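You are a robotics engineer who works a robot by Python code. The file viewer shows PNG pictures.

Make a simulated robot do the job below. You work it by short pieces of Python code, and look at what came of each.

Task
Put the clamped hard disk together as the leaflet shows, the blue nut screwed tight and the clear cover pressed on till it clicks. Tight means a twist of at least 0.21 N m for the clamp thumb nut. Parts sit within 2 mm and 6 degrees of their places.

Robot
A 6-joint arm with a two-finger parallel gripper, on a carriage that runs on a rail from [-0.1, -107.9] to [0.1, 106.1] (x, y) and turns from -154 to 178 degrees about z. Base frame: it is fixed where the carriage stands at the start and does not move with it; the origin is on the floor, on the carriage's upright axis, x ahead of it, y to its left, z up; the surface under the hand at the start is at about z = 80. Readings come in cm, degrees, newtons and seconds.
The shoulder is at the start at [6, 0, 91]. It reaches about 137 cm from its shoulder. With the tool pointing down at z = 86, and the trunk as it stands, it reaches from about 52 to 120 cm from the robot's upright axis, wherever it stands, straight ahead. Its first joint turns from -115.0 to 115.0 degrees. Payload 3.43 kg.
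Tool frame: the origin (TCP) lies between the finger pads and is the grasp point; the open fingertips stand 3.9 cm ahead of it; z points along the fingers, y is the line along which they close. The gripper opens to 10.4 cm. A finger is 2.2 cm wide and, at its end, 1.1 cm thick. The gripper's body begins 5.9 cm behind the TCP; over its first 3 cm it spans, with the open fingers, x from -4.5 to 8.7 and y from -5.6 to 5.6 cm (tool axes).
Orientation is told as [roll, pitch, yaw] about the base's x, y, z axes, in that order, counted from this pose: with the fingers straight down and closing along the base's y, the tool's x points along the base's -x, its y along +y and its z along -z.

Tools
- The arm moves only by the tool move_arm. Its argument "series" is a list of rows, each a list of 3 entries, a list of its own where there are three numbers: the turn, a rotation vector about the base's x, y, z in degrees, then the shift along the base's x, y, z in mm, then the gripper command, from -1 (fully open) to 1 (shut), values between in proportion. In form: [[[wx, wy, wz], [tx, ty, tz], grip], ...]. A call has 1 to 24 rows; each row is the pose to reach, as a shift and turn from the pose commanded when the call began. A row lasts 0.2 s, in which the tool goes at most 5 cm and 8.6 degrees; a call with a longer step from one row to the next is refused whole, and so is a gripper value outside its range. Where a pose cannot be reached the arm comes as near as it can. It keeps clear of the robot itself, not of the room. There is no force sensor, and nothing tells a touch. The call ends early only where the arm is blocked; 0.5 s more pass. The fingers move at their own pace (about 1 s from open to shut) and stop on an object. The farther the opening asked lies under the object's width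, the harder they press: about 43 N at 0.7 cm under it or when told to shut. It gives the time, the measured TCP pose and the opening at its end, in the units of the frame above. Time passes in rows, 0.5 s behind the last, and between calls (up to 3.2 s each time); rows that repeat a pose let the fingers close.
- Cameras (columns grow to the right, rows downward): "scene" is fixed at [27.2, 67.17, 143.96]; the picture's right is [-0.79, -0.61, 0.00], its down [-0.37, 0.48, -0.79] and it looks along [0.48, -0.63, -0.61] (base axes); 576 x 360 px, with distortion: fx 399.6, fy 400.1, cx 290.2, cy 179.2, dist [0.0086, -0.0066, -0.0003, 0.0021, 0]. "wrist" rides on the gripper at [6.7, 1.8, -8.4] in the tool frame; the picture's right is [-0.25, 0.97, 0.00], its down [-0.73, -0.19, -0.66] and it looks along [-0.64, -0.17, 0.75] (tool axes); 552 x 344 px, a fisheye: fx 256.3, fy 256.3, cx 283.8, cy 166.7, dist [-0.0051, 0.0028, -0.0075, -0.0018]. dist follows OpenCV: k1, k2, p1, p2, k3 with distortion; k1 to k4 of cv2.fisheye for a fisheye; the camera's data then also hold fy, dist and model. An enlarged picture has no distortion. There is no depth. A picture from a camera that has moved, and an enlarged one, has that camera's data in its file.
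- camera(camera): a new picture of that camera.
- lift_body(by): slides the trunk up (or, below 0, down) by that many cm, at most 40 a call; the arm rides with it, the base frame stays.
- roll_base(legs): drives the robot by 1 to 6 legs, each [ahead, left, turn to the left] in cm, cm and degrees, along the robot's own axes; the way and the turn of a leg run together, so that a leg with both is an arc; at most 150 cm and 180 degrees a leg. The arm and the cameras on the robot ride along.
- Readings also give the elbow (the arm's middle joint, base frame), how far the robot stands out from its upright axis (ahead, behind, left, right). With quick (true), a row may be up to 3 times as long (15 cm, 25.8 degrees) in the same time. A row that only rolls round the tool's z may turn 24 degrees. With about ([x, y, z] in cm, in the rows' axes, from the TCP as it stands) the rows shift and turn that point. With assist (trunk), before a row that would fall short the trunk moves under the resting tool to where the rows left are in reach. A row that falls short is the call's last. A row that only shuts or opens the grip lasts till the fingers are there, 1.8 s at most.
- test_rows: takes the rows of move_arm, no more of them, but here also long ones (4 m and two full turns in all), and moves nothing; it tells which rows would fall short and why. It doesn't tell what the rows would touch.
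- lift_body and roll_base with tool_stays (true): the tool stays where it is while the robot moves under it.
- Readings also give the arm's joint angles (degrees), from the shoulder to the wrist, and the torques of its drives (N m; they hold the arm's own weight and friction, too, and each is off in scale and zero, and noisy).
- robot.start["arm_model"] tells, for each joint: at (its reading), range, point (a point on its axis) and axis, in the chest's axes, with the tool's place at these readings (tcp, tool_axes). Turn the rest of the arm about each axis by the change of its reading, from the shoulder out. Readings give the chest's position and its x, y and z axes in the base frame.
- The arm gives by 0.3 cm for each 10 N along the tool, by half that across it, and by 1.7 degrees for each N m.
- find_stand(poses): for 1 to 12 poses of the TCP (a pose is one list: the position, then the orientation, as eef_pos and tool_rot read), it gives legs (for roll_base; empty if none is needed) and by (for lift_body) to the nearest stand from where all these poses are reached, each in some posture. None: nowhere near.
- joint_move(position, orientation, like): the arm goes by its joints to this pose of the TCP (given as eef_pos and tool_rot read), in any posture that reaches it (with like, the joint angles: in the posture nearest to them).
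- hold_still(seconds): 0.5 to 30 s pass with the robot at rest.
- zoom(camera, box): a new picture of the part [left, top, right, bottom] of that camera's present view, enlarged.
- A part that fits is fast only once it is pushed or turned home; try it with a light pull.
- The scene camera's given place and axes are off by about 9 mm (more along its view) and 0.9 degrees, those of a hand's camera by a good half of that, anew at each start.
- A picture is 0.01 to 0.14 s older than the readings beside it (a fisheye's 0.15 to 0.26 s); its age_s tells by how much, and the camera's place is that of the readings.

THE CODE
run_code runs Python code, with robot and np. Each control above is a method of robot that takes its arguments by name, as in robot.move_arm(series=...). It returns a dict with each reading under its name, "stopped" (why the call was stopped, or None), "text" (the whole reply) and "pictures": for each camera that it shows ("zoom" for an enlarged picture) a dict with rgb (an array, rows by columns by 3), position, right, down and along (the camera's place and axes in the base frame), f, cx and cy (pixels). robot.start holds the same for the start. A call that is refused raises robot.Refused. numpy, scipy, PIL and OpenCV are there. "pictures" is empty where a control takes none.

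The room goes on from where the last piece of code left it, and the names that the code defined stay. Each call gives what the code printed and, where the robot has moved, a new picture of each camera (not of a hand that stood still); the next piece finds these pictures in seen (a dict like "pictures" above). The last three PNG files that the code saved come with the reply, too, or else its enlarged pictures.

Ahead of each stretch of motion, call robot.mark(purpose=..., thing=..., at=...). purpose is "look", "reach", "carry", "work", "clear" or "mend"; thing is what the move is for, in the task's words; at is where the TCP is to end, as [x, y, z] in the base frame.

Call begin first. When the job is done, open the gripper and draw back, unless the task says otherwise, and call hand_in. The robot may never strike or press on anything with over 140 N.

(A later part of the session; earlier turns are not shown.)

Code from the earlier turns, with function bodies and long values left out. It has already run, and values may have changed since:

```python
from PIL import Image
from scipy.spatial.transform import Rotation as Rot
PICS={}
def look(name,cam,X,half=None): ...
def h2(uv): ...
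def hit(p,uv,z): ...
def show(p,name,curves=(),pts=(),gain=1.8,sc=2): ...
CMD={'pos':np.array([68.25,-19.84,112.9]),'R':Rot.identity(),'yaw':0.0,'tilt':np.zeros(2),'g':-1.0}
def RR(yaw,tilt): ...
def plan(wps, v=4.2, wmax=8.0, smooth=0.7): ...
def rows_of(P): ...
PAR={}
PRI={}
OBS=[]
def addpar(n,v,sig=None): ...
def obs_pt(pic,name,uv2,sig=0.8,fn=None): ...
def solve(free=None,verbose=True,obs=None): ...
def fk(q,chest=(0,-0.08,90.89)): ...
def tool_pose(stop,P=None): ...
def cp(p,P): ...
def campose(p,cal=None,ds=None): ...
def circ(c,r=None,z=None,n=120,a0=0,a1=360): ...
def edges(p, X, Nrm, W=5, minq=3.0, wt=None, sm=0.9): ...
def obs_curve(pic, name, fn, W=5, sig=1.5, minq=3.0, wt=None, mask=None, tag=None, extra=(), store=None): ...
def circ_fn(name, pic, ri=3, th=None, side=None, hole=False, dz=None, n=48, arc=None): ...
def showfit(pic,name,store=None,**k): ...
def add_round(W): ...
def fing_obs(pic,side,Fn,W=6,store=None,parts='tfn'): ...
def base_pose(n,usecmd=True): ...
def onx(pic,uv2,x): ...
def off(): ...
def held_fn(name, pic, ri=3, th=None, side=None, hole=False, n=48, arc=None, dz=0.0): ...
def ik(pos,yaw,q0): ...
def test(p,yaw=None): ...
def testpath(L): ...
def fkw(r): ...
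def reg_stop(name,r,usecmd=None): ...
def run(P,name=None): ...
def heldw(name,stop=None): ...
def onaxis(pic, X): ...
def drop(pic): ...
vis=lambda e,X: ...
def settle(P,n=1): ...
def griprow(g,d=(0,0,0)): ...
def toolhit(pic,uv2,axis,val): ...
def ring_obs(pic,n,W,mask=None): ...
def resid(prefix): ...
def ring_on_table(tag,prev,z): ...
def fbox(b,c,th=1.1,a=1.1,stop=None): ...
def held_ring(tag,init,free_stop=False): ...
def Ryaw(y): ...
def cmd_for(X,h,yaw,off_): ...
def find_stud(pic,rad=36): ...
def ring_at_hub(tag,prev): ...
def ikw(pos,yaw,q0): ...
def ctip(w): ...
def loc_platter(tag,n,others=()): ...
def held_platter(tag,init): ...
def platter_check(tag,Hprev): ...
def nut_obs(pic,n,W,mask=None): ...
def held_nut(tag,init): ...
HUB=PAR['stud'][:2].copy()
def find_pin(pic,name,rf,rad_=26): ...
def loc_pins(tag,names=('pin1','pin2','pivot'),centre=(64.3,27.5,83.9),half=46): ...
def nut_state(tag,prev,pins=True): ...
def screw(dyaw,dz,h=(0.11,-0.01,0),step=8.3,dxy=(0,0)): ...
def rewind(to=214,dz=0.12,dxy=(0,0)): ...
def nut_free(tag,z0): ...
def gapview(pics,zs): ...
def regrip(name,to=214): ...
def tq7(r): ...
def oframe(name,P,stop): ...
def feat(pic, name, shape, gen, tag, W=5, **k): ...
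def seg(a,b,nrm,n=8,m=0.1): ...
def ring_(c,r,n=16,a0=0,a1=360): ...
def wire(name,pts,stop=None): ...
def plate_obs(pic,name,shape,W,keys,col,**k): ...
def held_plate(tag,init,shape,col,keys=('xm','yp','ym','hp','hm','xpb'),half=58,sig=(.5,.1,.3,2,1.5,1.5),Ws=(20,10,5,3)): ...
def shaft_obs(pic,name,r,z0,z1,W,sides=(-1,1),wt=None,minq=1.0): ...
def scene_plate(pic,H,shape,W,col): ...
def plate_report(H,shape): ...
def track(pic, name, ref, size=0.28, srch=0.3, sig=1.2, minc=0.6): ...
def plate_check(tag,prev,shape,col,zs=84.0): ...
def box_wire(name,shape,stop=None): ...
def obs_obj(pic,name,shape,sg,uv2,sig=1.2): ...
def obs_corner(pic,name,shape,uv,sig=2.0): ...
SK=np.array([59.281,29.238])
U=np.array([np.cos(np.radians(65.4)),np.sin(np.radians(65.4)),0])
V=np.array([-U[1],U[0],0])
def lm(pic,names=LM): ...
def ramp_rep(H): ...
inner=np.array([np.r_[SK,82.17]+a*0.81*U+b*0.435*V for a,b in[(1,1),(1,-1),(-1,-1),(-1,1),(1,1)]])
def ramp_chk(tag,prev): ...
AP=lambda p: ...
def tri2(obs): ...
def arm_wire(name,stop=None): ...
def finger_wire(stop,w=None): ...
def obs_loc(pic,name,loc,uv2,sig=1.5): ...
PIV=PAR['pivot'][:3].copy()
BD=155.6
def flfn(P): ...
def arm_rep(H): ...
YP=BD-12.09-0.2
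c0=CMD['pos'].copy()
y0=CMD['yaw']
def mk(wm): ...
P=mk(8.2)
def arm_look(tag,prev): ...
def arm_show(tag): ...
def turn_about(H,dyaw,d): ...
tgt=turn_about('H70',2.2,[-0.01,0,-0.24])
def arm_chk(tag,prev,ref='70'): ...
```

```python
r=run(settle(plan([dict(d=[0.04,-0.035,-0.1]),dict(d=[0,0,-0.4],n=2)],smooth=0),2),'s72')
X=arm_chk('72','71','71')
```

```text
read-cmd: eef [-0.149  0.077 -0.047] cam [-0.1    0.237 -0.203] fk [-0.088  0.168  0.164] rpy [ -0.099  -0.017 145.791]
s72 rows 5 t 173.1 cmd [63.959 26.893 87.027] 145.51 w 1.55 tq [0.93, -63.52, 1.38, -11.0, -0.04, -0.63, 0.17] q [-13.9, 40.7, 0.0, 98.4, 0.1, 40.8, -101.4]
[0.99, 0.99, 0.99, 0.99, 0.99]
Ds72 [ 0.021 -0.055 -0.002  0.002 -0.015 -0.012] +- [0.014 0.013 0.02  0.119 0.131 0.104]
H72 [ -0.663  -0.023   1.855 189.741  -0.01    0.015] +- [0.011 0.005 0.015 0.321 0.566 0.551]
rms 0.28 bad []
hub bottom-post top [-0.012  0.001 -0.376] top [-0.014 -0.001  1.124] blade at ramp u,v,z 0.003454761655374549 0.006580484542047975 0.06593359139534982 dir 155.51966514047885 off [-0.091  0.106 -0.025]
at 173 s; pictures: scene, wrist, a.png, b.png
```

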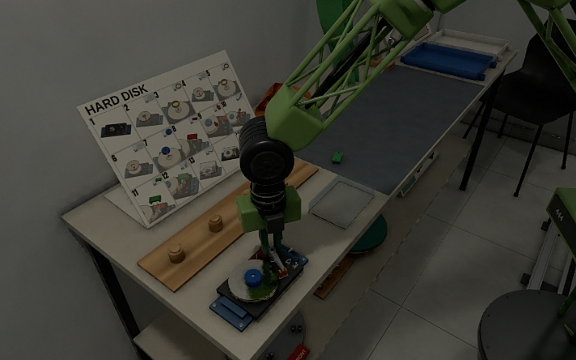

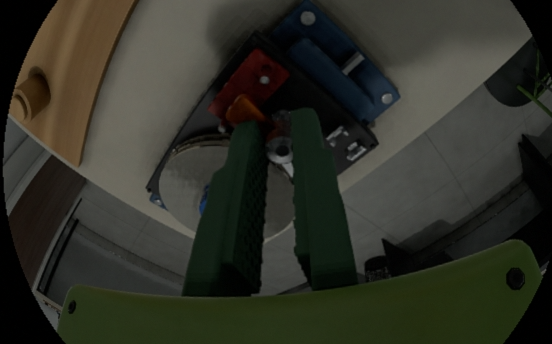

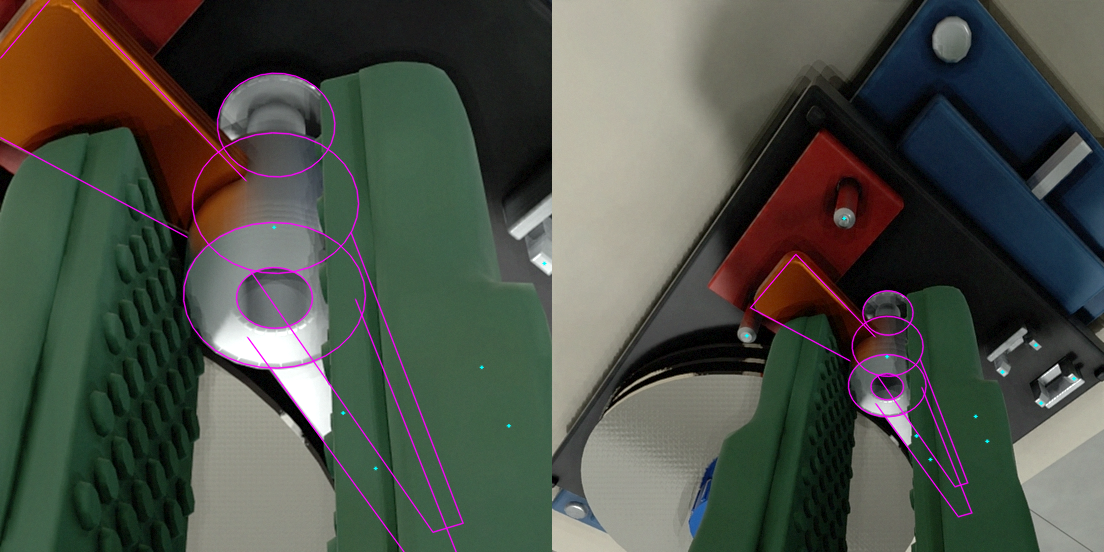

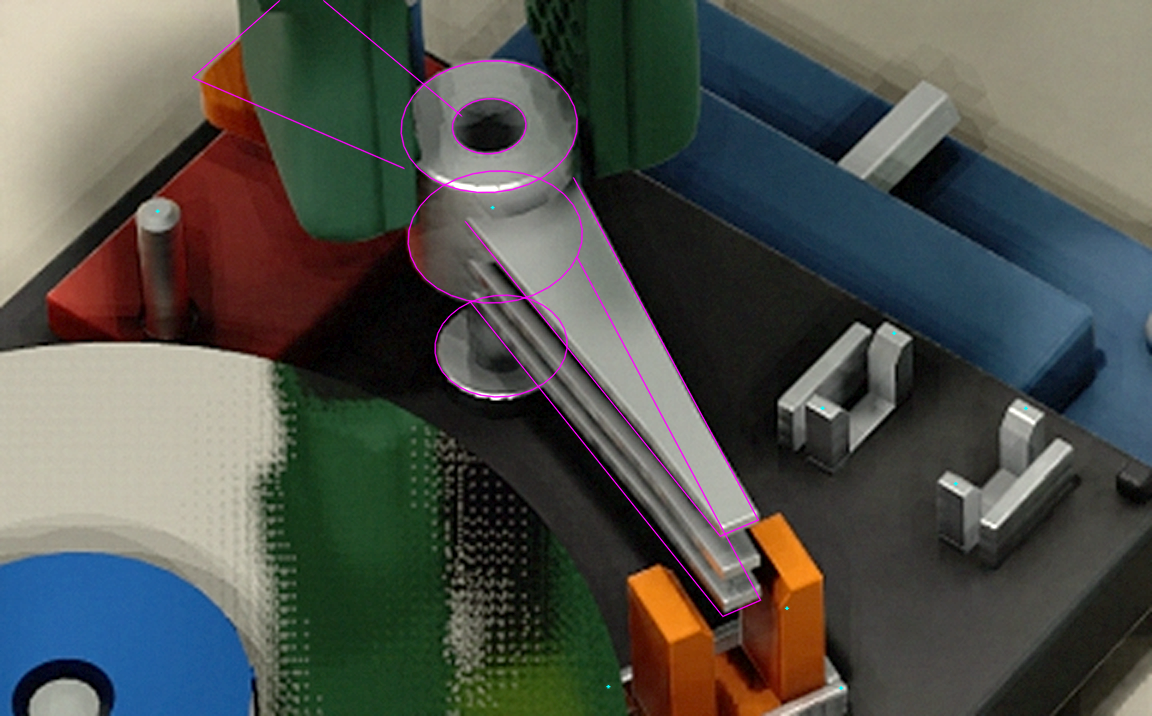

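```python
r=run(settle(plan([dict(d=[0.01,-0.005,-1.52],n=5)],smooth=0),2),'s73')
X=arm_chk('73','72','72')
```

```text
read-cmd: eef [-0.039  0.102  0.313] cam [0.012 0.13  0.246] fk [-0.089  0.097  0.484] rpy [ -0.204  -0.212 145.667]
s73 rows 7 t 174.6 cmd [63.969 26.888 85.507] 145.51 w 1.48 tq [2.69, -59.49, 1.4, -8.33, -0.51, -0.59, 0.16] q [-13.8, 41.4, 0.0, 98.8, 0.4, 39.7, -101.6]
[0.99, 0.99, 0.98, 0.99, 0.92]
Ds73 [-0.015 -0.012 -0.021 -0.023 -0.02   0.023] +- [0.013 0.012 0.018 0.115 0.131 0.1  ]
H73 [ -0.682  -0.022   1.836 189.741  -0.043  -0.134] +- [0.011 0.006 0.015 0.6   0.584 0.585]
rms 0.3 bad []
hub bottom-post top [ 0.012  0.011 -1.517] top [ 0.015  0.002 -0.017] blade at ramp u,v,z 0.02938011596548008 -0.011114395062515478 -1.0512606149853951 dir 155.43128569707133 off [-0.053  0.098  0.333]
at 175 s; pictures: scene, wrist, a.png, b.png
```

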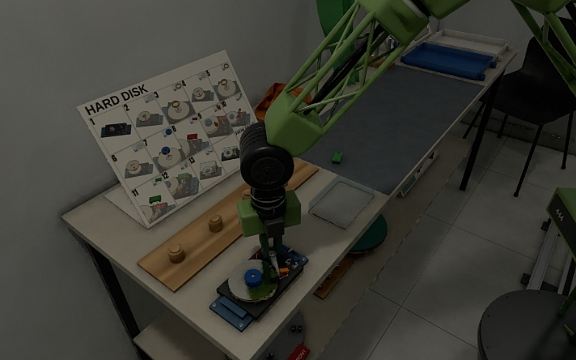

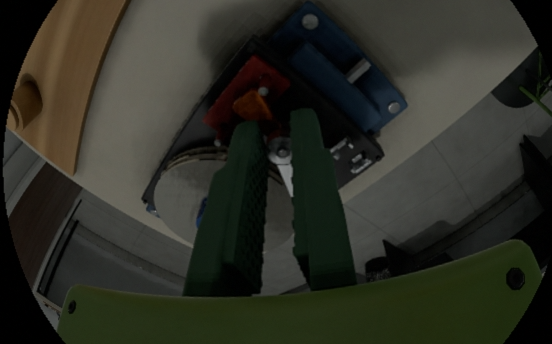

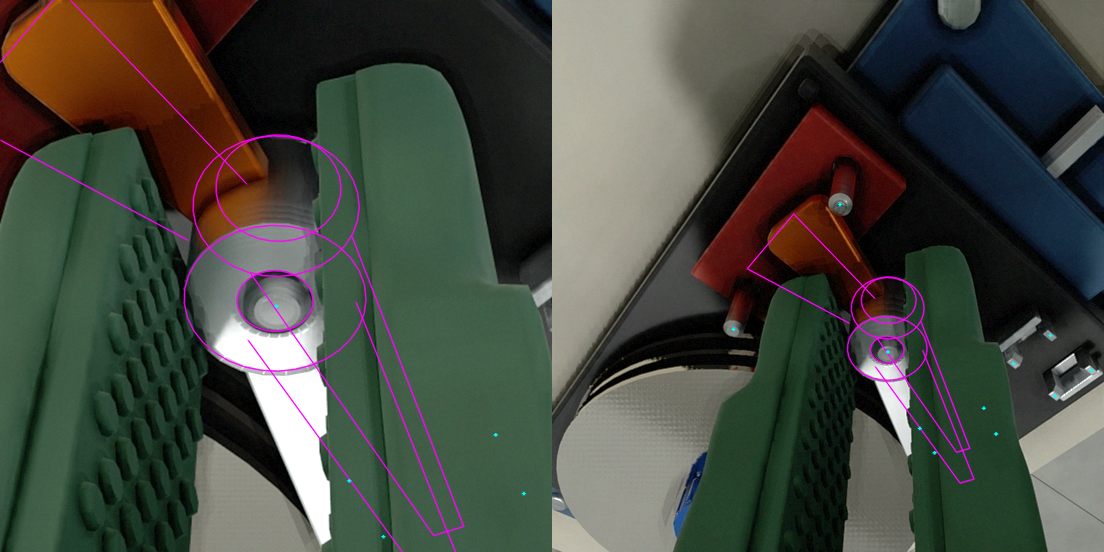

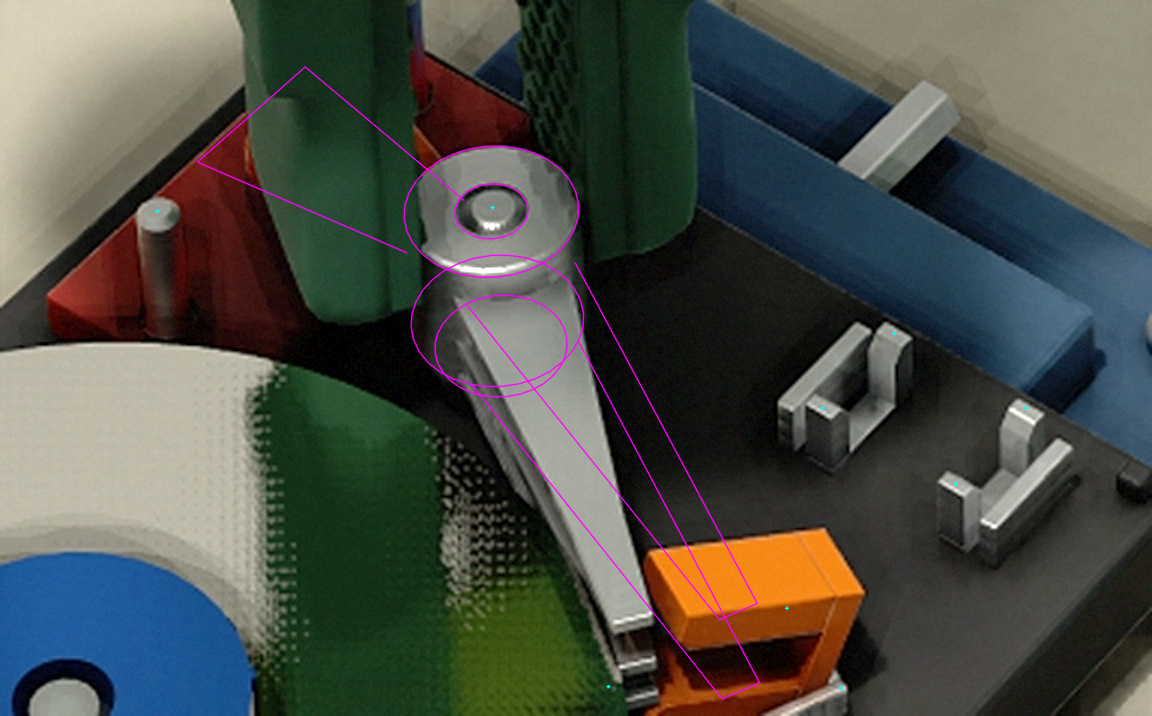

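```python
look('73r','scene',[59.4,29.2,82.9],20); show('73r','a.png',gain=2.2,pts=lm('73r'),curves=[inner])
look('73r2','scene',[59.4,29.2,82.9],40); show('73r2','b.png',gain=2.4)
look('73q','wrist',[60.5,28.8,82.9],70); show('73q','c.png',gain=2.2)
print(r['joint torques'],r['gripper_width'])
```

```text
[2.69, -59.49, 1.4, -8.33, -0.51, -0.59, 0.16] 1.48
at 175 s; pictures: a.png, b.png, c.png
```

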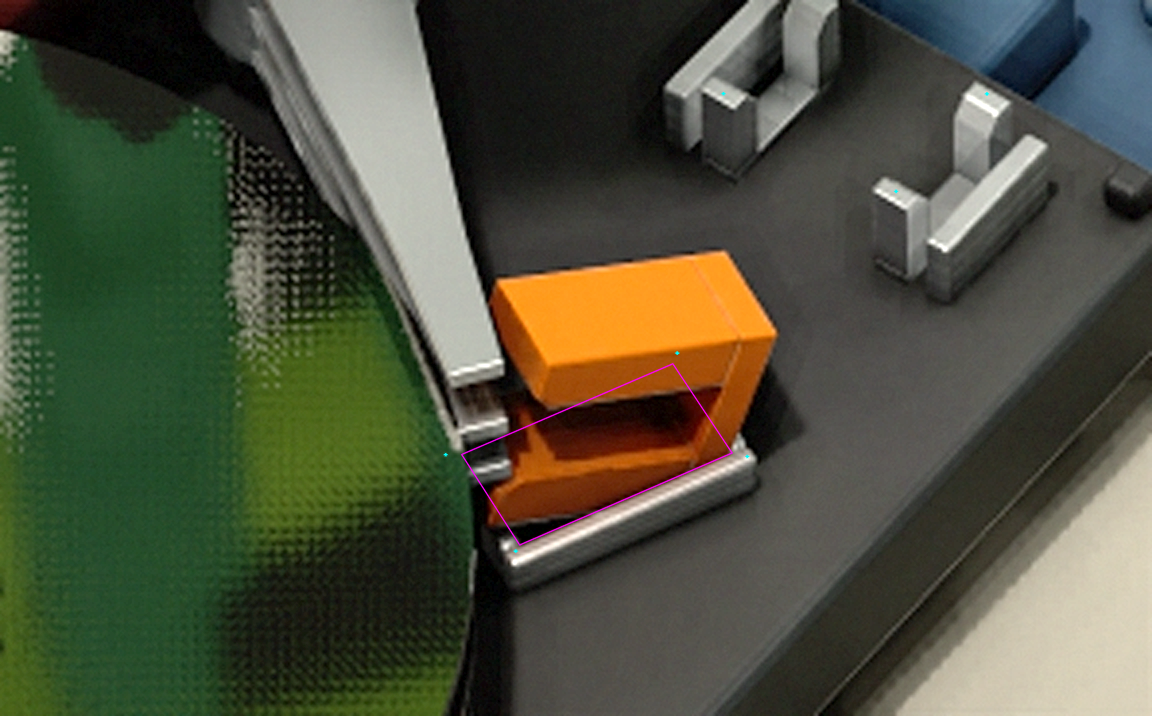

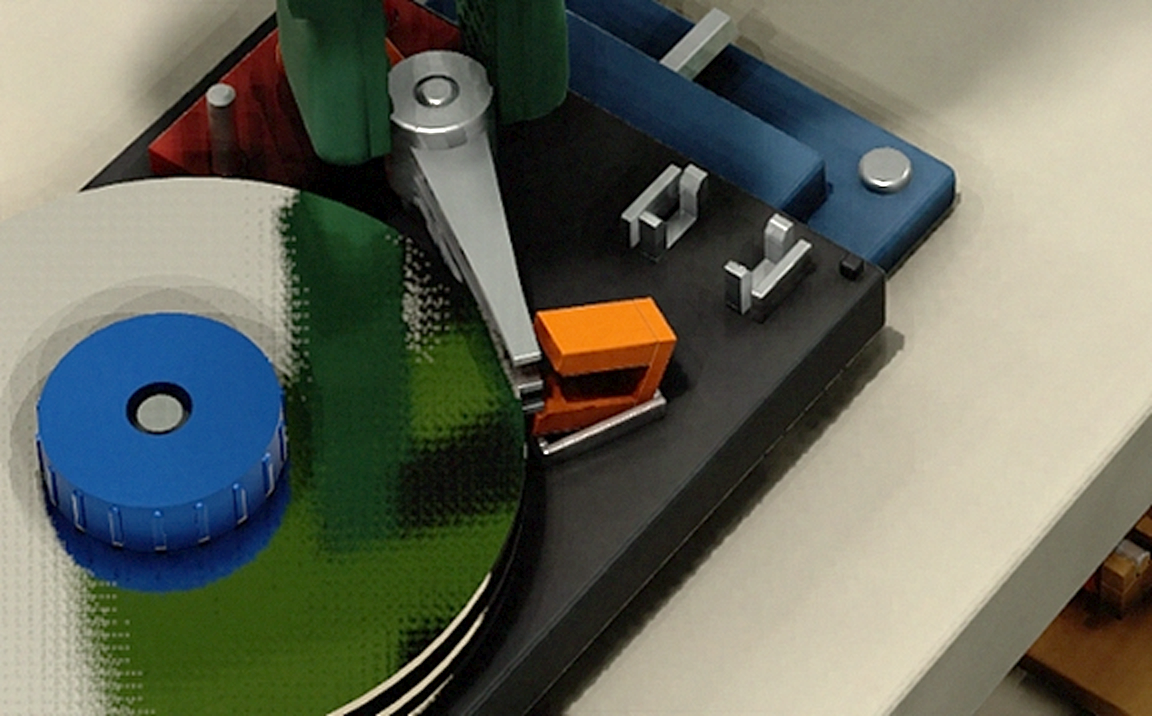

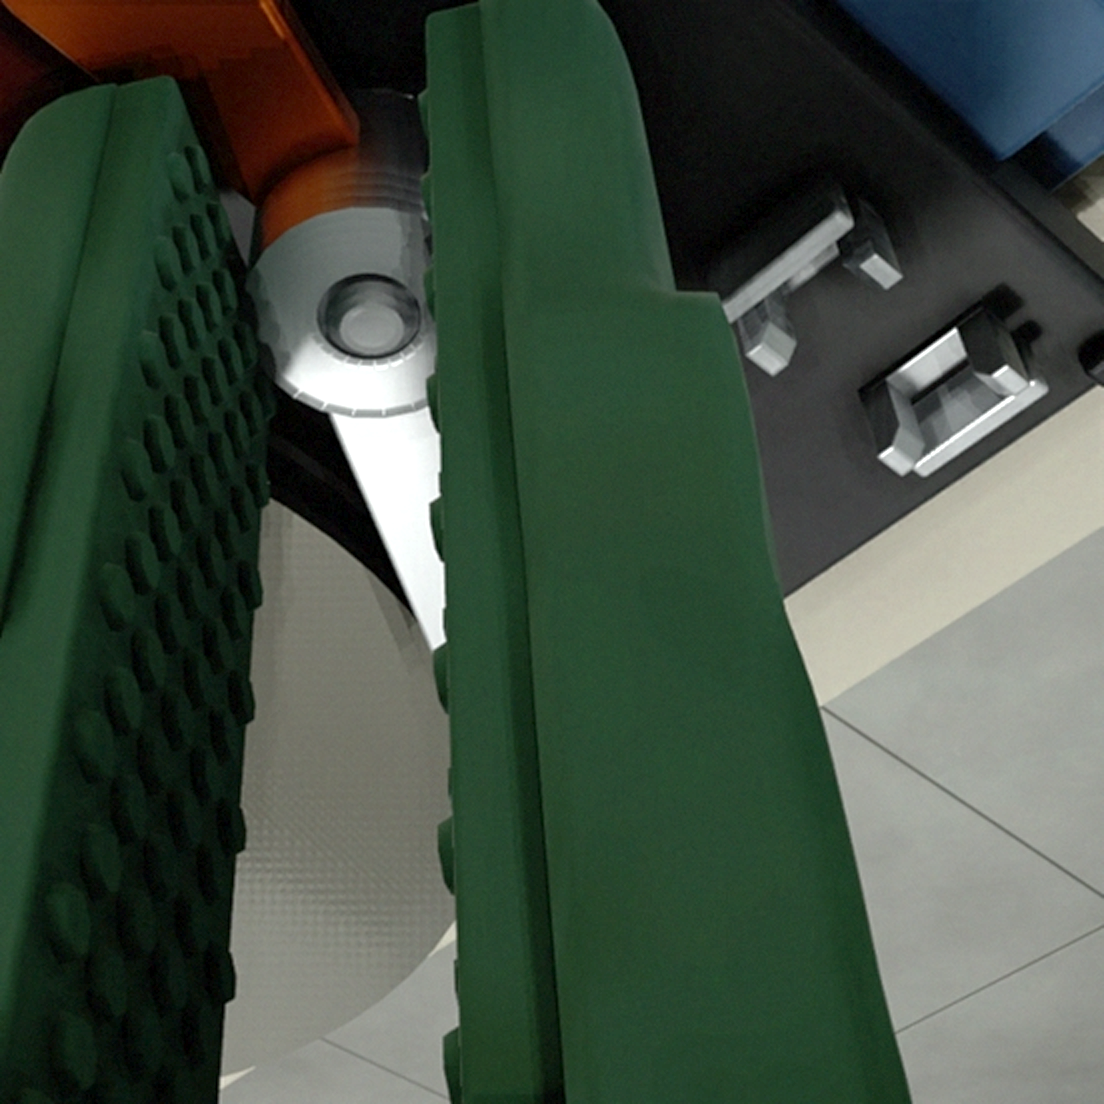

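```python
addpar('rampF',[SK[0]+0.6*U[0],SK[1]+0.6*U[1],82.5,65.4,0,105],[.5,.5,.5,3,3,20])
for sg,uv in [((-1,-1,0),(497,281)),((-1,-1,-1),(724,251)),((-1,1,-1),(776,331)),((-1,1,0),(550,366)),((1,1,0),(489,526))]: obs_obj('73r','rampF','Sramp',sg,uv,1.2)
PAR['rampF'][:]=[SK[0]+0.6*U[0],SK[1]+0.6*U[1],82.5,65.4,0,105]
def vcon(P):
    R,t=oframe('rampF',P,'s73'); c=t+R@np.array([0.741,0,0]); return np.array([((c[:2]-SK)@V[:2])/0.04])
OBS.append(dict(tag=('con','rampF'),dep=['rampF'],f=vcon,sig=1))
solve(free=['rampF'])
def uvz(X): X=np.atleast_2d(X); return np.c_[(X[:,:2]-SK)@U[:2],(X[:,:2]-SK)@V[:2],X[:,2]]
print(uvz(wire('rampF',[[-.741,0,0],[-.741,0,-1.761],[.741,0,-1.761],[.741,0,0]])))
OBS[:]=[o for o in OBS if o['tag']!=('73z','H73bl')]
PAR['H73'][3]=180; PRI['H73']=(PAR['H73'].copy(),np.array([.03,.02,.03,5,.6,.6]))
obs_loc('73r','H73',[4.85,-0.185,-0.44],(450,376),1.5); obs_loc('73r','H73',[4.85,0.185,-0.44],(500,366),1.5); obs_loc('73r','H73',[4.85,0.185,-1.5],(511,474),2)
solve(free=['H73']); X=arm_rep('H73')
print(uvz(wire('H73',[[4.85,.185,-1.5],[4.1,.25,-1.5],[4.85,-.185,-1.5],[4.85,.185,-.44]])))
show('73r','a.png',gain=2.2,curves=box_wire('rampF','Sramp')+arm_wire('H73'))
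print(PAR['bolt1'],PAR['bolt2'])
print('tray edge',hit(PICS['sC'],h2([[0,690],[800,5],[400,345]]),79.88))
print('table edge',hit(PICS['73r2'],h2([[825,715],[1151,410]]),79.88),'clamp',hit(PICS['73r2'],h2([[957,195],[880,278]]),79.88))
```

```text
rampF [59.588 29.919 83.127 63.624  0.108 71.047] +- [0.029 0.036 0.059 0.87  1.183 0.735]
rms 0.41 bad []
[[ 0.507  0.011 83.828]
 [-1.158  0.065 83.256]
 [-0.677  0.051 81.855]
 [ 0.988 -0.003 82.427]]
H73 [ -0.646  -0.016   1.788 178.199   0.041  -2.166] +- [0.011 0.007 0.015 0.189 0.556 0.417]
rms 1.3 bad [(('73r', 'H73[ 4.85  -0.185 -0.44 ]'), 1.8)]
hub bottom-post top [-0.006  0.016 -1.468] top [ 0.041 -0.024  0.03 ] blade at ramp u,v,z 0.9172813297885923 -0.08609116959892142 -0.8409748894065388 dir 143.89557184866368 off [-0.053  0.098  0.333]
[[ 0.814  0.333 82.755]
 [ 0.601 -0.389 82.724]
 [ 1.176  0.259 82.756]
 [ 0.802  0.291 83.814]]
[65.951 22.481 80.811] [59.128 22.487 80.793]
tray edge [[74.538 25.434 79.88 ]
 [74.627 -0.475 79.88 ]
 [74.627 13.501 79.88 ]]
table edge [[54.635 30.069 79.88 ]
 [53.972 23.206 79.88 ]] clamp [[58.429 21.631 79.88 ]
 [58.424 23.564 79.88 ]]
at 175 s; pictures: a.png
```

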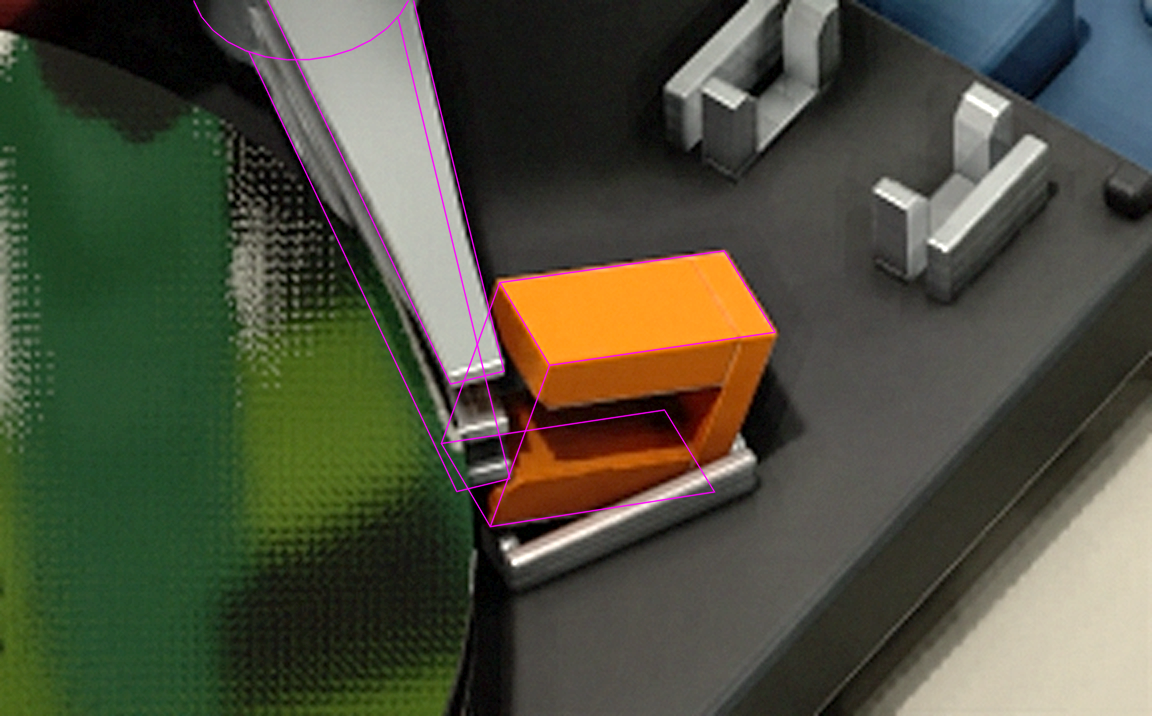

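```python
for W in (8,4):
    feat('73p','H73','Sarm',lambda s:seg([1.2,-0.488,-0.44],[3.8,-0.272,-0.44],[0,-1,0],10),'blL',W)
    feat('73r','H73','Sarm',lambda s:seg([1.5,0.464,-0.44],[4.0,0.255,-0.44],[0,1,0],10),'blR',W)
    solve(free=['H73'],verbose=W==4)
X=arm_rep('H73')
E=wire('H73',[[b,-(0.54-(b-0.58)*0.083),z] for b in (4.2,4.5,4.85) for z in (-1.0,-1.5)]); print('platter gap',np.linalg.norm(E[:,:2]-HUB[:2],axis=1)-4.75,E[:,2])
print(uvz(wire('H73',[[4.85,.185,-1.5],[4.1,.25,-1.5]])))
print(PAR['P1'],PAR['P3'])
show('73p','a.png',gain=2,curves=arm_wire('H73'))
# what leans are reachable at the socket?
```

```text
H73 [ -0.639  -0.016   1.779 178.204  -0.02   -2.044] +- [0.012 0.006 0.016 0.169 0.535 0.376]
rms 1.18 bad [(('73z', 'H73hole'), 1.8), (('73r', 'H73[ 4.85  -0.185 -0.44 ]'), 1.6)]
hub bottom-post top [ 0.003  0.011 -1.46 ] top [ 0.047 -0.027  0.039] blade at ramp u,v,z 0.9168963910226242 -0.09602341128562611 -0.8417883697610193 dir 143.90106618328608 off [-0.053  0.098  0.333]
platter gap [-0.026 -0.029 -0.018 -0.02   0.015  0.014] [83.229 82.729 83.24  82.741 83.254 82.754]
[[ 0.813  0.323 82.753]
 [ 0.6   -0.399 82.723]]
[62.531 34.122 82.468  4.75   1.25   0.16 ] [62.503 34.122 83.517  4.75   1.25   0.16 ]
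at 175 s; pictures: a.png
```

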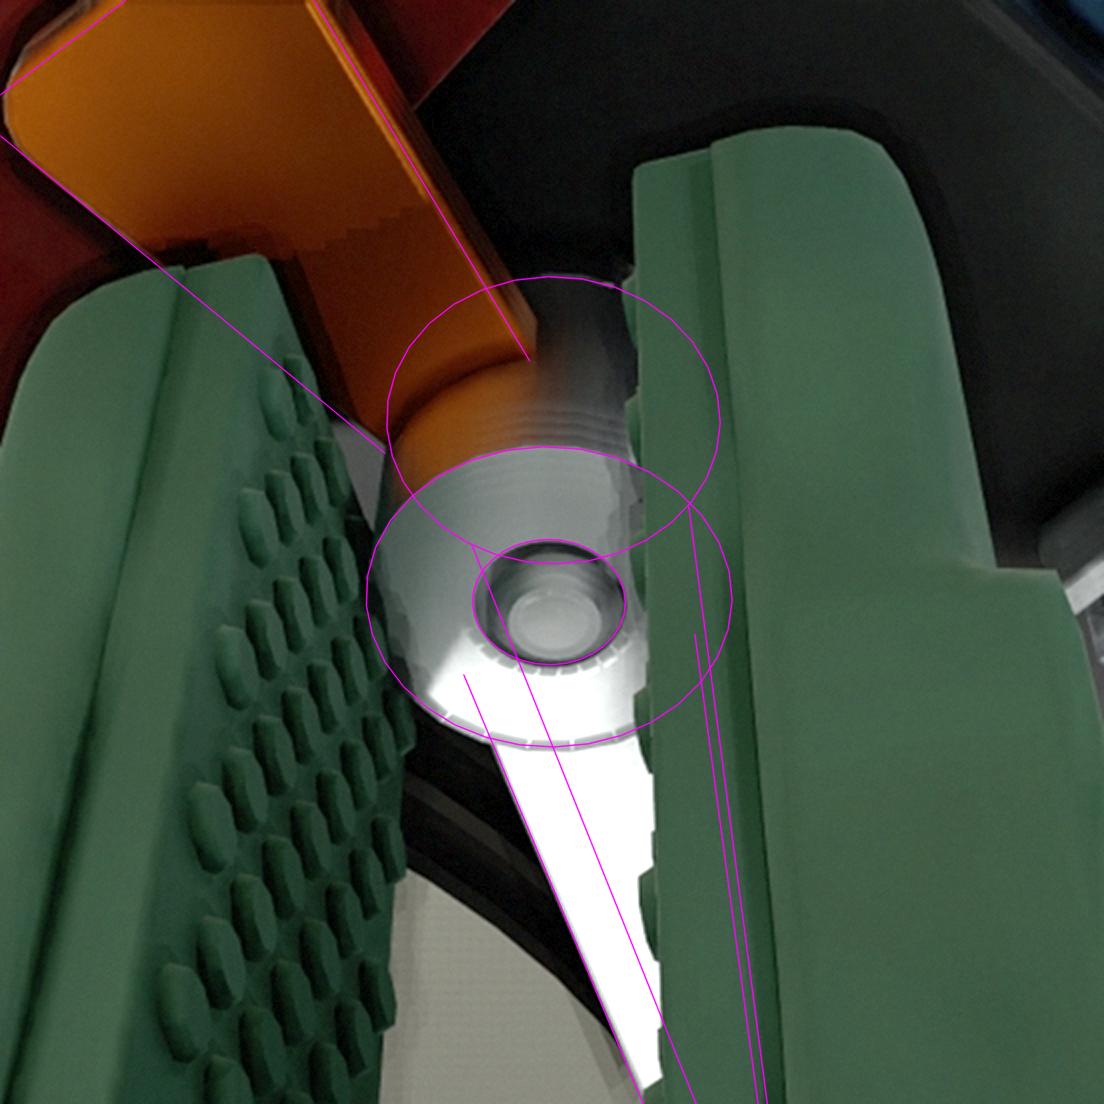

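```python
tgt=turn_about('H73',1.2,[0,0,0.36])
robot.mark(purpose='mend',thing='actuator arm',at=[float(x) for x in tgt+[0,0,1.0]])
r=run(settle(plan([dict(p=tgt,yaw=CMD['yaw']+1.2,n=2),dict(d=[0,0,0.9],n=4)],smooth=0),2),'s74')
arm_look('74','73'); look('74r','scene',[59.4,29.2,82.9],20)
show('74p','a.png',gain=2,curves=arm_wire('H74')); show('74z','b.png',gain=2.2,curves=arm_wire('H74')); show('74r','c.png',gain=2.2,curves=box_wire('rampF','Sramp'))
```

```text
read-cmd: eef [-0.106 -0.078 -0.047] cam [-0.01   0.097 -0.064] fk [-0.034  0.089  0.079] rpy [ -0.166  -0.193 146.632]
s74 rows 8 t 176.3 cmd [63.976 26.898 86.767] 146.71 w 1.48 tq [1.45, -64.89, 1.2, -10.76, -0.12, -0.52, 0.1] q [-13.8, 40.9, 0.0, 98.5, 0.3, 40.5, -102.6]
at 176 s; pictures: scene, wrist, a.png, b.png, c.png
```

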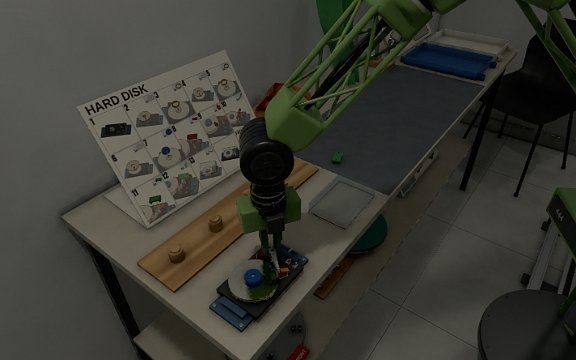

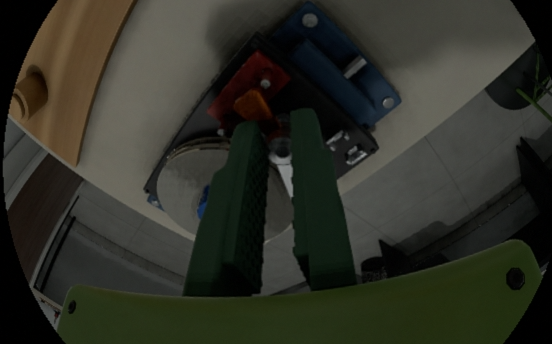

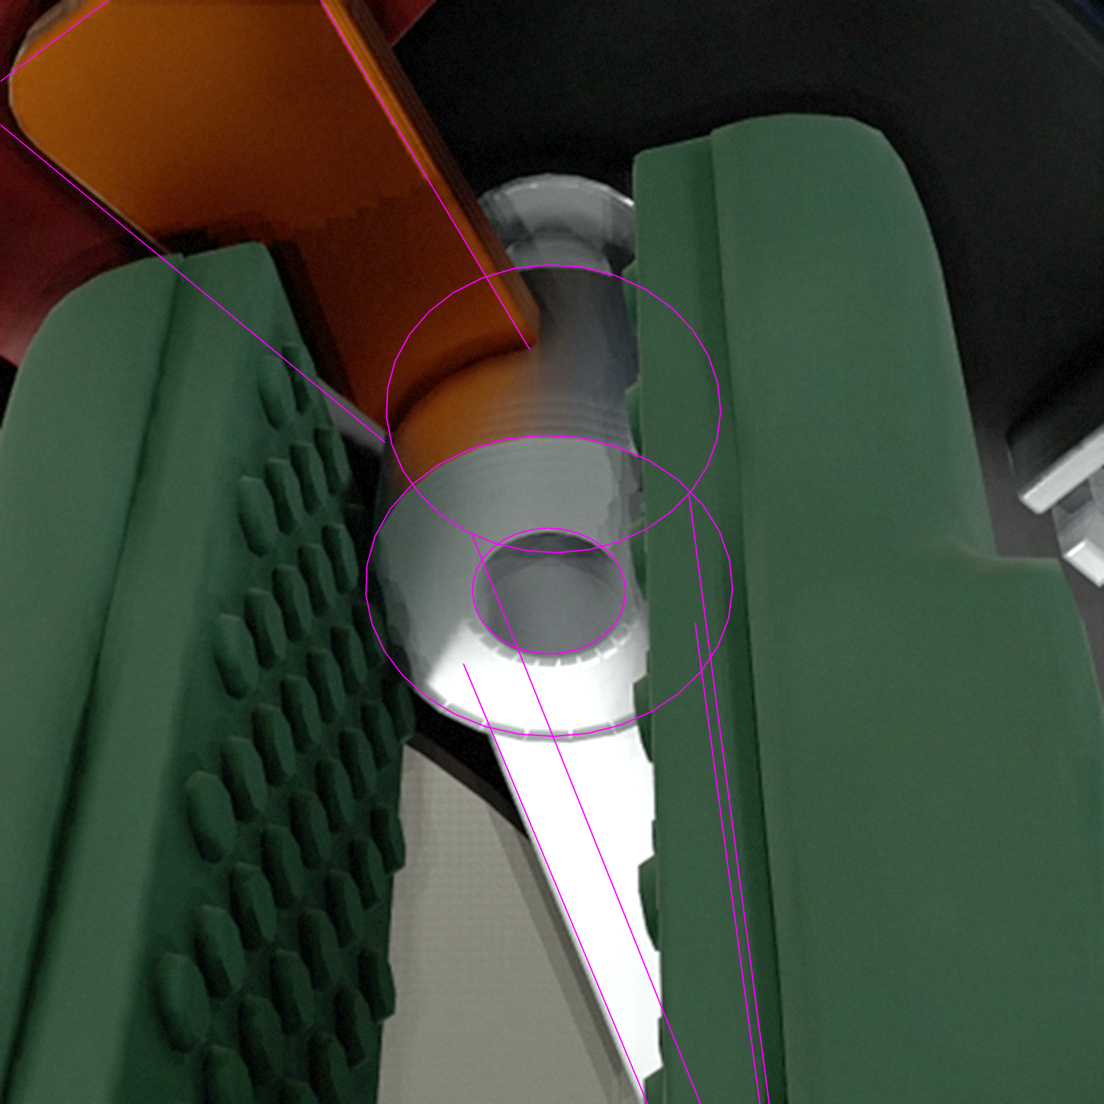

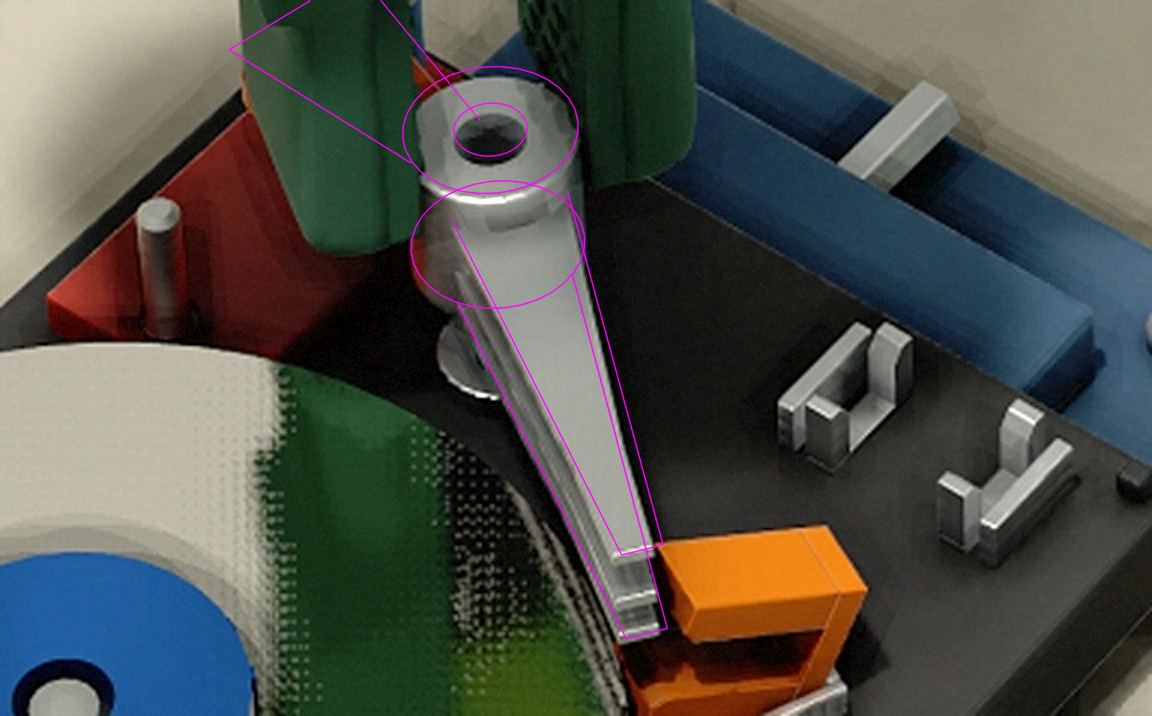

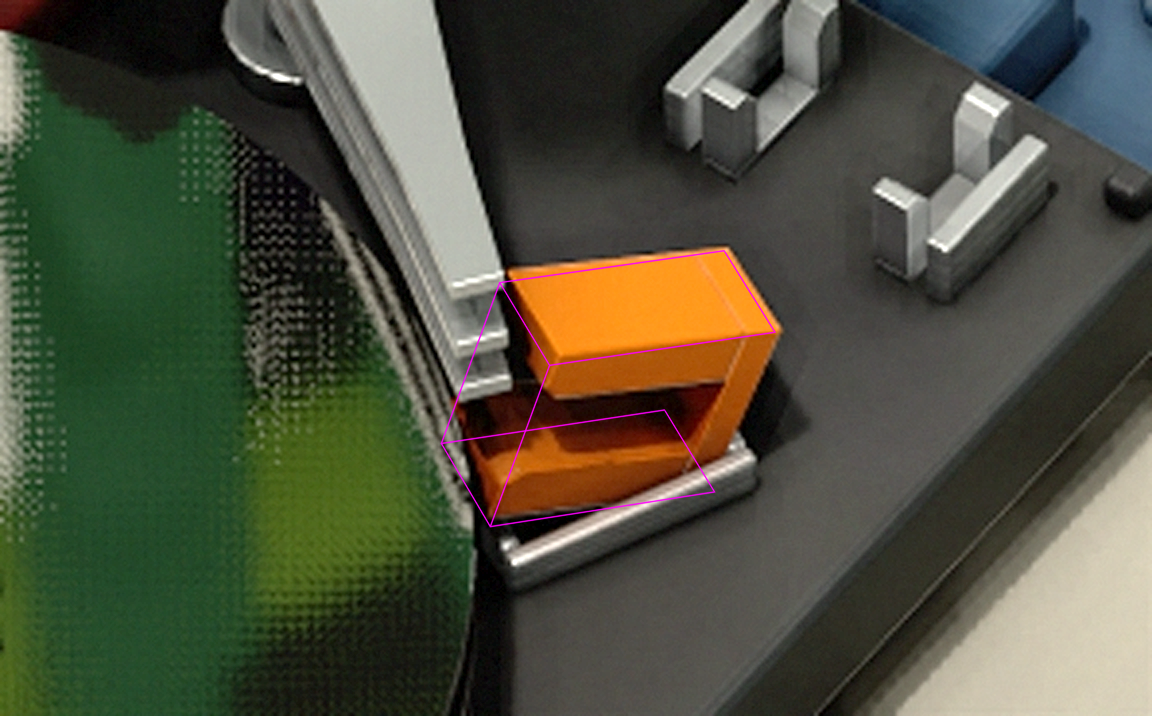

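```python
def Rtool(yaw,tilt): return RR(yaw,tilt).as_matrix()@np.diag([-1.,1,-1])
def testq(qs):
    t=robot.test_rows(series=rows_of([np.r_[q,CMD['g']] for q in qs])); return t['text']
def lean_q(th,yaw=65.4,tip=(-0.6,83.2)):
    tl=th*V[:2]; R=Rtool(yaw,tl); p=np.r_[SK+tip[0]*U[:2],tip[1]]-R[:,2]*2.35
    return np.r_[p,yaw,tl]
mid=np.r_[SK,90,65.4,0,0]
for th in (15,25,35,45,-15,-25,-35,-45):
    print(th,testq([mid,lean_q(th)])[:400])
```

```text
15 every row is in reach
25 would fall short: row 2 (row 2: the arm would meet the robot's body; short by 2.1 cm and 12.0 degrees; the last pose is in reach with the trunk moved by 5.0 cm; with assist the robot looks for a place from which the rows are in reach)
35 would fall short: row 2 (row 2: the arm would meet the robot's body; short by 3.0 cm and 22.0 degrees; the last pose is in reach with the trunk moved by 5.0 cm; with assist the robot looks for a place from which the rows are in reach)
45 would fall short: row 2 (row 2: the arm would meet the robot's body; short by 3.6 cm and 34.0 degrees; the last pose is in reach with the trunk moved by 5.0 cm; with assist the robot looks for a place from which the rows are in reach)
-15 every row is in reach
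-25 every row is in reach
-35 every row is in reach
-45 every row is in reach
at 176 s; pictures: scene, wrist
```

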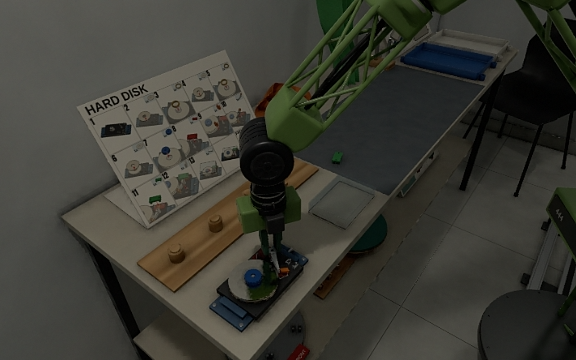

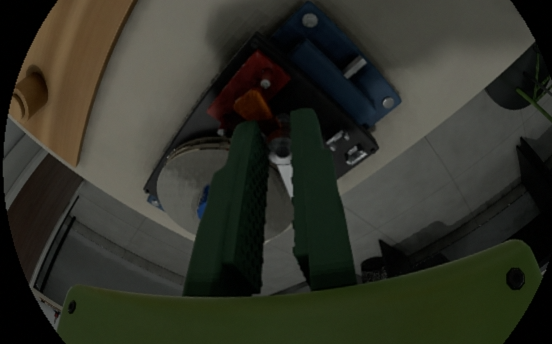

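```python
am=robot.start['arm_model']
from scipy.optimize import least_squares
def ik(q6,q0,dz=0):
    Rt=Rtool(q6[3],q6[4:6]); rr=dict(r); rr['chest position']=np.array(r['chest position'])+[0,0,dz]
    def f(x):
        rr['joint angles']=[x[0],x[1],0,*x[2:]]; t,R=fkw(rr)
        return np.r_[t-q6[:3],10*Rot.from_matrix(R@Rt.T).as_rotvec()]
    s=least_squares(f,q0); return s.x,s.cost
q0=np.array([-17.3,40.5,101.9,-0.3,37.5,-17.7])
for dz in (5,8):
    q=q0.copy()
    for th in range(0,51,10): q,c=ik(lean_q(th),q,dz); print(dz,th,q.round(1),round(c,4))
    q=q0.copy()
    for th in range(0,-51,-5): q,c=ik(lean_q(th),q,dz); print(dz,th,q.round(1),round(c,4))
print(robot.find_stand(poses=[[*map(float,lean_q(45)[:3]),*map(float,np.degrees(RR(65.4,45*V[:2]).as_euler('xyz')))]]))
```

```text
5 0 [-17.2  43.5 103.2   0.   33.3 -17.7] 0.0
5 10 [-18.   45.9  97.5  -4.   46.3 -13.9] 0.0
5 20 [-18.8  48.7  91.7  -6.4  59.  -11.9] 0.0
5 30 [-19.5  52.   86.1  -8.1  71.2 -10.9] 0.0
5 40 [-20.   55.5  80.7  -9.6  83.  -10.4] 0.0
5 50 [-20.4  59.1  75.7 -11.1  94.3 -10.3] 0.0
5 0 [-17.2  43.5 103.2   0.   33.3 -17.7] 0.0
5 -5 [-16.7  42.6 106.    3.5  26.7 -21.2] 0.0
5 -10 [-16.2  41.8 108.8   9.3  20.2 -27.2] 0.0
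5 -15 [-15.7  41.2 111.5  20.7  14.  -38.7] 0.0
5 -20 [-15.2  40.8 114.2  47.4   9.  -65.7] 0.0
5 -25 [ -14.7   40.6  116.7   96.4    8.5 -115. ] 0.0
5 -30 [ -14.2   40.7  119.1  128.2   13.  -147.1] 0.0
5 -35 [ -13.6   41.   121.4  141.4   19.5 -160.8] 0.0
5 -40 [ -13.1   41.5  123.5  147.8   26.6 -167.6] 0.0
5 -45 [ -12.6   42.3  125.5  151.2   33.9 -171.7] 0.0
5 -50 [ -12.1   43.3  127.2  153.3   41.4 -174.5] 0.0
8 0 [-17.2  45.5 103.7   0.   30.8 -17.7] 0.0
8 10 [-18.   47.8  98.   -4.2  43.9 -13.6] 0.0
8 20 [-18.8  50.5  92.2  -6.5  56.7 -11.6] 0.0
8 30 [-19.5  53.7  86.4  -8.2  69.1 -10.5] 0.0
8 40 [-20.   57.2  80.9  -9.6  81.1 -10. ] 0.0
8 50 [-20.4  60.8  75.7 -11.   92.5  -9.9] 0.0
8 0 [-17.2  45.5 103.7   0.   30.8 -17.7] 0.0
8 -5 [-16.7  44.6 106.5   3.8  24.2 -21.6] 0.0
8 -10 [-16.2  43.9 109.3  10.6  17.6 -28.5] 0.0
8 -15 [-15.7  43.4 112.   25.2  11.5 -43.4] 0.0
8 -20 [-15.2  43.  114.6  62.6   7.5 -81.1] 0.0
8 -25 [ -14.7   43.   117.1  113.5    9.2 -132.2] 0.0
8 -30 [ -14.2   43.1  119.5  136.4   14.9 -155.6] 0.0
8 -35 [ -13.6   43.5  121.7  145.8   21.8 -165.5] 0.0
8 -40 [ -13.1   44.1  123.7  150.5   29.  -170.7] 0.0
8 -45 [ -12.6   44.9  125.6  153.1   36.4 -174. ] 0.0
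8 -50 [ -12.1   46.   127.3  154.6   43.9 -176.3] 0.0
{'stopped': None, 'text': 'legs: [[2.98, 5.11, 0.0]]\nby: 0.0', 'legs': [[2.98, 5.11, 0.0]], 'by': 0.0, 'pictures': {}}
at 176 s; pictures: scene, wrist
```

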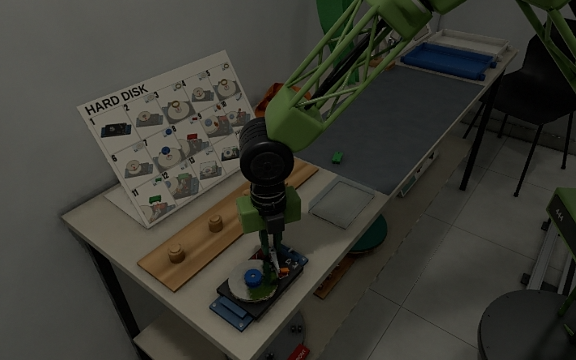

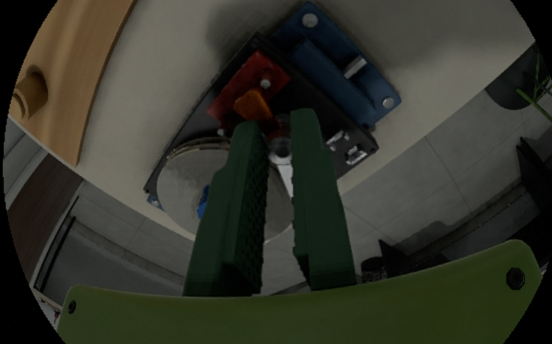

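```python
AS=np.array([59.6,15.2,81.376]); YS=152.0
h=PAR['H73'][:3].copy(); h[2]=1.83
tgt=cmd_for(AS+[0,0,0.35],h,YS,np.array([-0.05,0.05,-0.05])); print(tgt)
robot.mark(purpose='mend',thing='actuator arm',at=[float(x) for x in tgt-[0,0,0.35]])
P=plan([dict(d=[0,0,1.2],v=0.45),dict(d=[0,0,0.8],v=1.0),dict(d=[-0.4,-2,0.4],v=2.5),dict(p=tgt+[0.6,1.8,3.6],yaw=YS),dict(p=tgt+[0,0,1.0],v=2.2),dict(p=tgt,v=0.9)],smooth=0.5)
print(np.round(P[:,:4],2))
r=run(settle(P,1),'s75')
arm_look('75','74') if False else None
addpar('H75',PAR['H73'],[.04,.02,.04,1,.6,1.5])
look('75z','scene',AS+[-1.2,0.8,0],26); look('75r','scene',[59.4,29.2,82.9],20); look('75p','wrist',wire('H75',[[0,0,-0.3]])[0],50)
show('75p','a.png',gain=2,curves=arm_wire('H75')); show('75z','b.png',gain=2.2,curves=arm_wire('H75')); show('75r','c.png',gain=2.2,curves=box_wire('rampF','Sramp'))
```

```text
[60.207 14.836 83.606]
[[ 63.98  26.9   86.84 146.71]
 [ 63.98  26.9   87.19 146.71]
 [ 63.98  26.9   87.61 146.71]
 [ 63.98  26.9   88.12 146.71]
 [ 63.89  26.47  88.75 146.71]
 [ 63.41  24.52  88.93 147.16]
 [ 62.33  21.19  88.29 149.08]
 [ 61.18  17.76  87.36 151.22]
 [ 60.53  15.79  85.96 151.98]
 [ 60.25  14.96  84.54 152.  ]
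 [ 60.21  14.84  83.76 152.  ]
 [ 60.21  14.84  83.61 152.  ]]
   read-cmd: eef [-0.067 -0.036 -0.166] cam [ 0.11   0.043 -0.102] fk [-0.083  0.012 -0.04 ] rpy [ -0.093  -0.002 152.23 ]
s75 rows 13 t 179.1 cmd [60.207 14.836 83.606] 152.0 w 1.48 tq [1.59, -58.35, 1.04, -8.86, -0.19, -0.58, 0.17] q [-9.0, 37.1, 0.0, 114.6, 0.0, 28.3, -112.7]
at 179 s; pictures: scene, wrist, a.png, b.png, c.png
```

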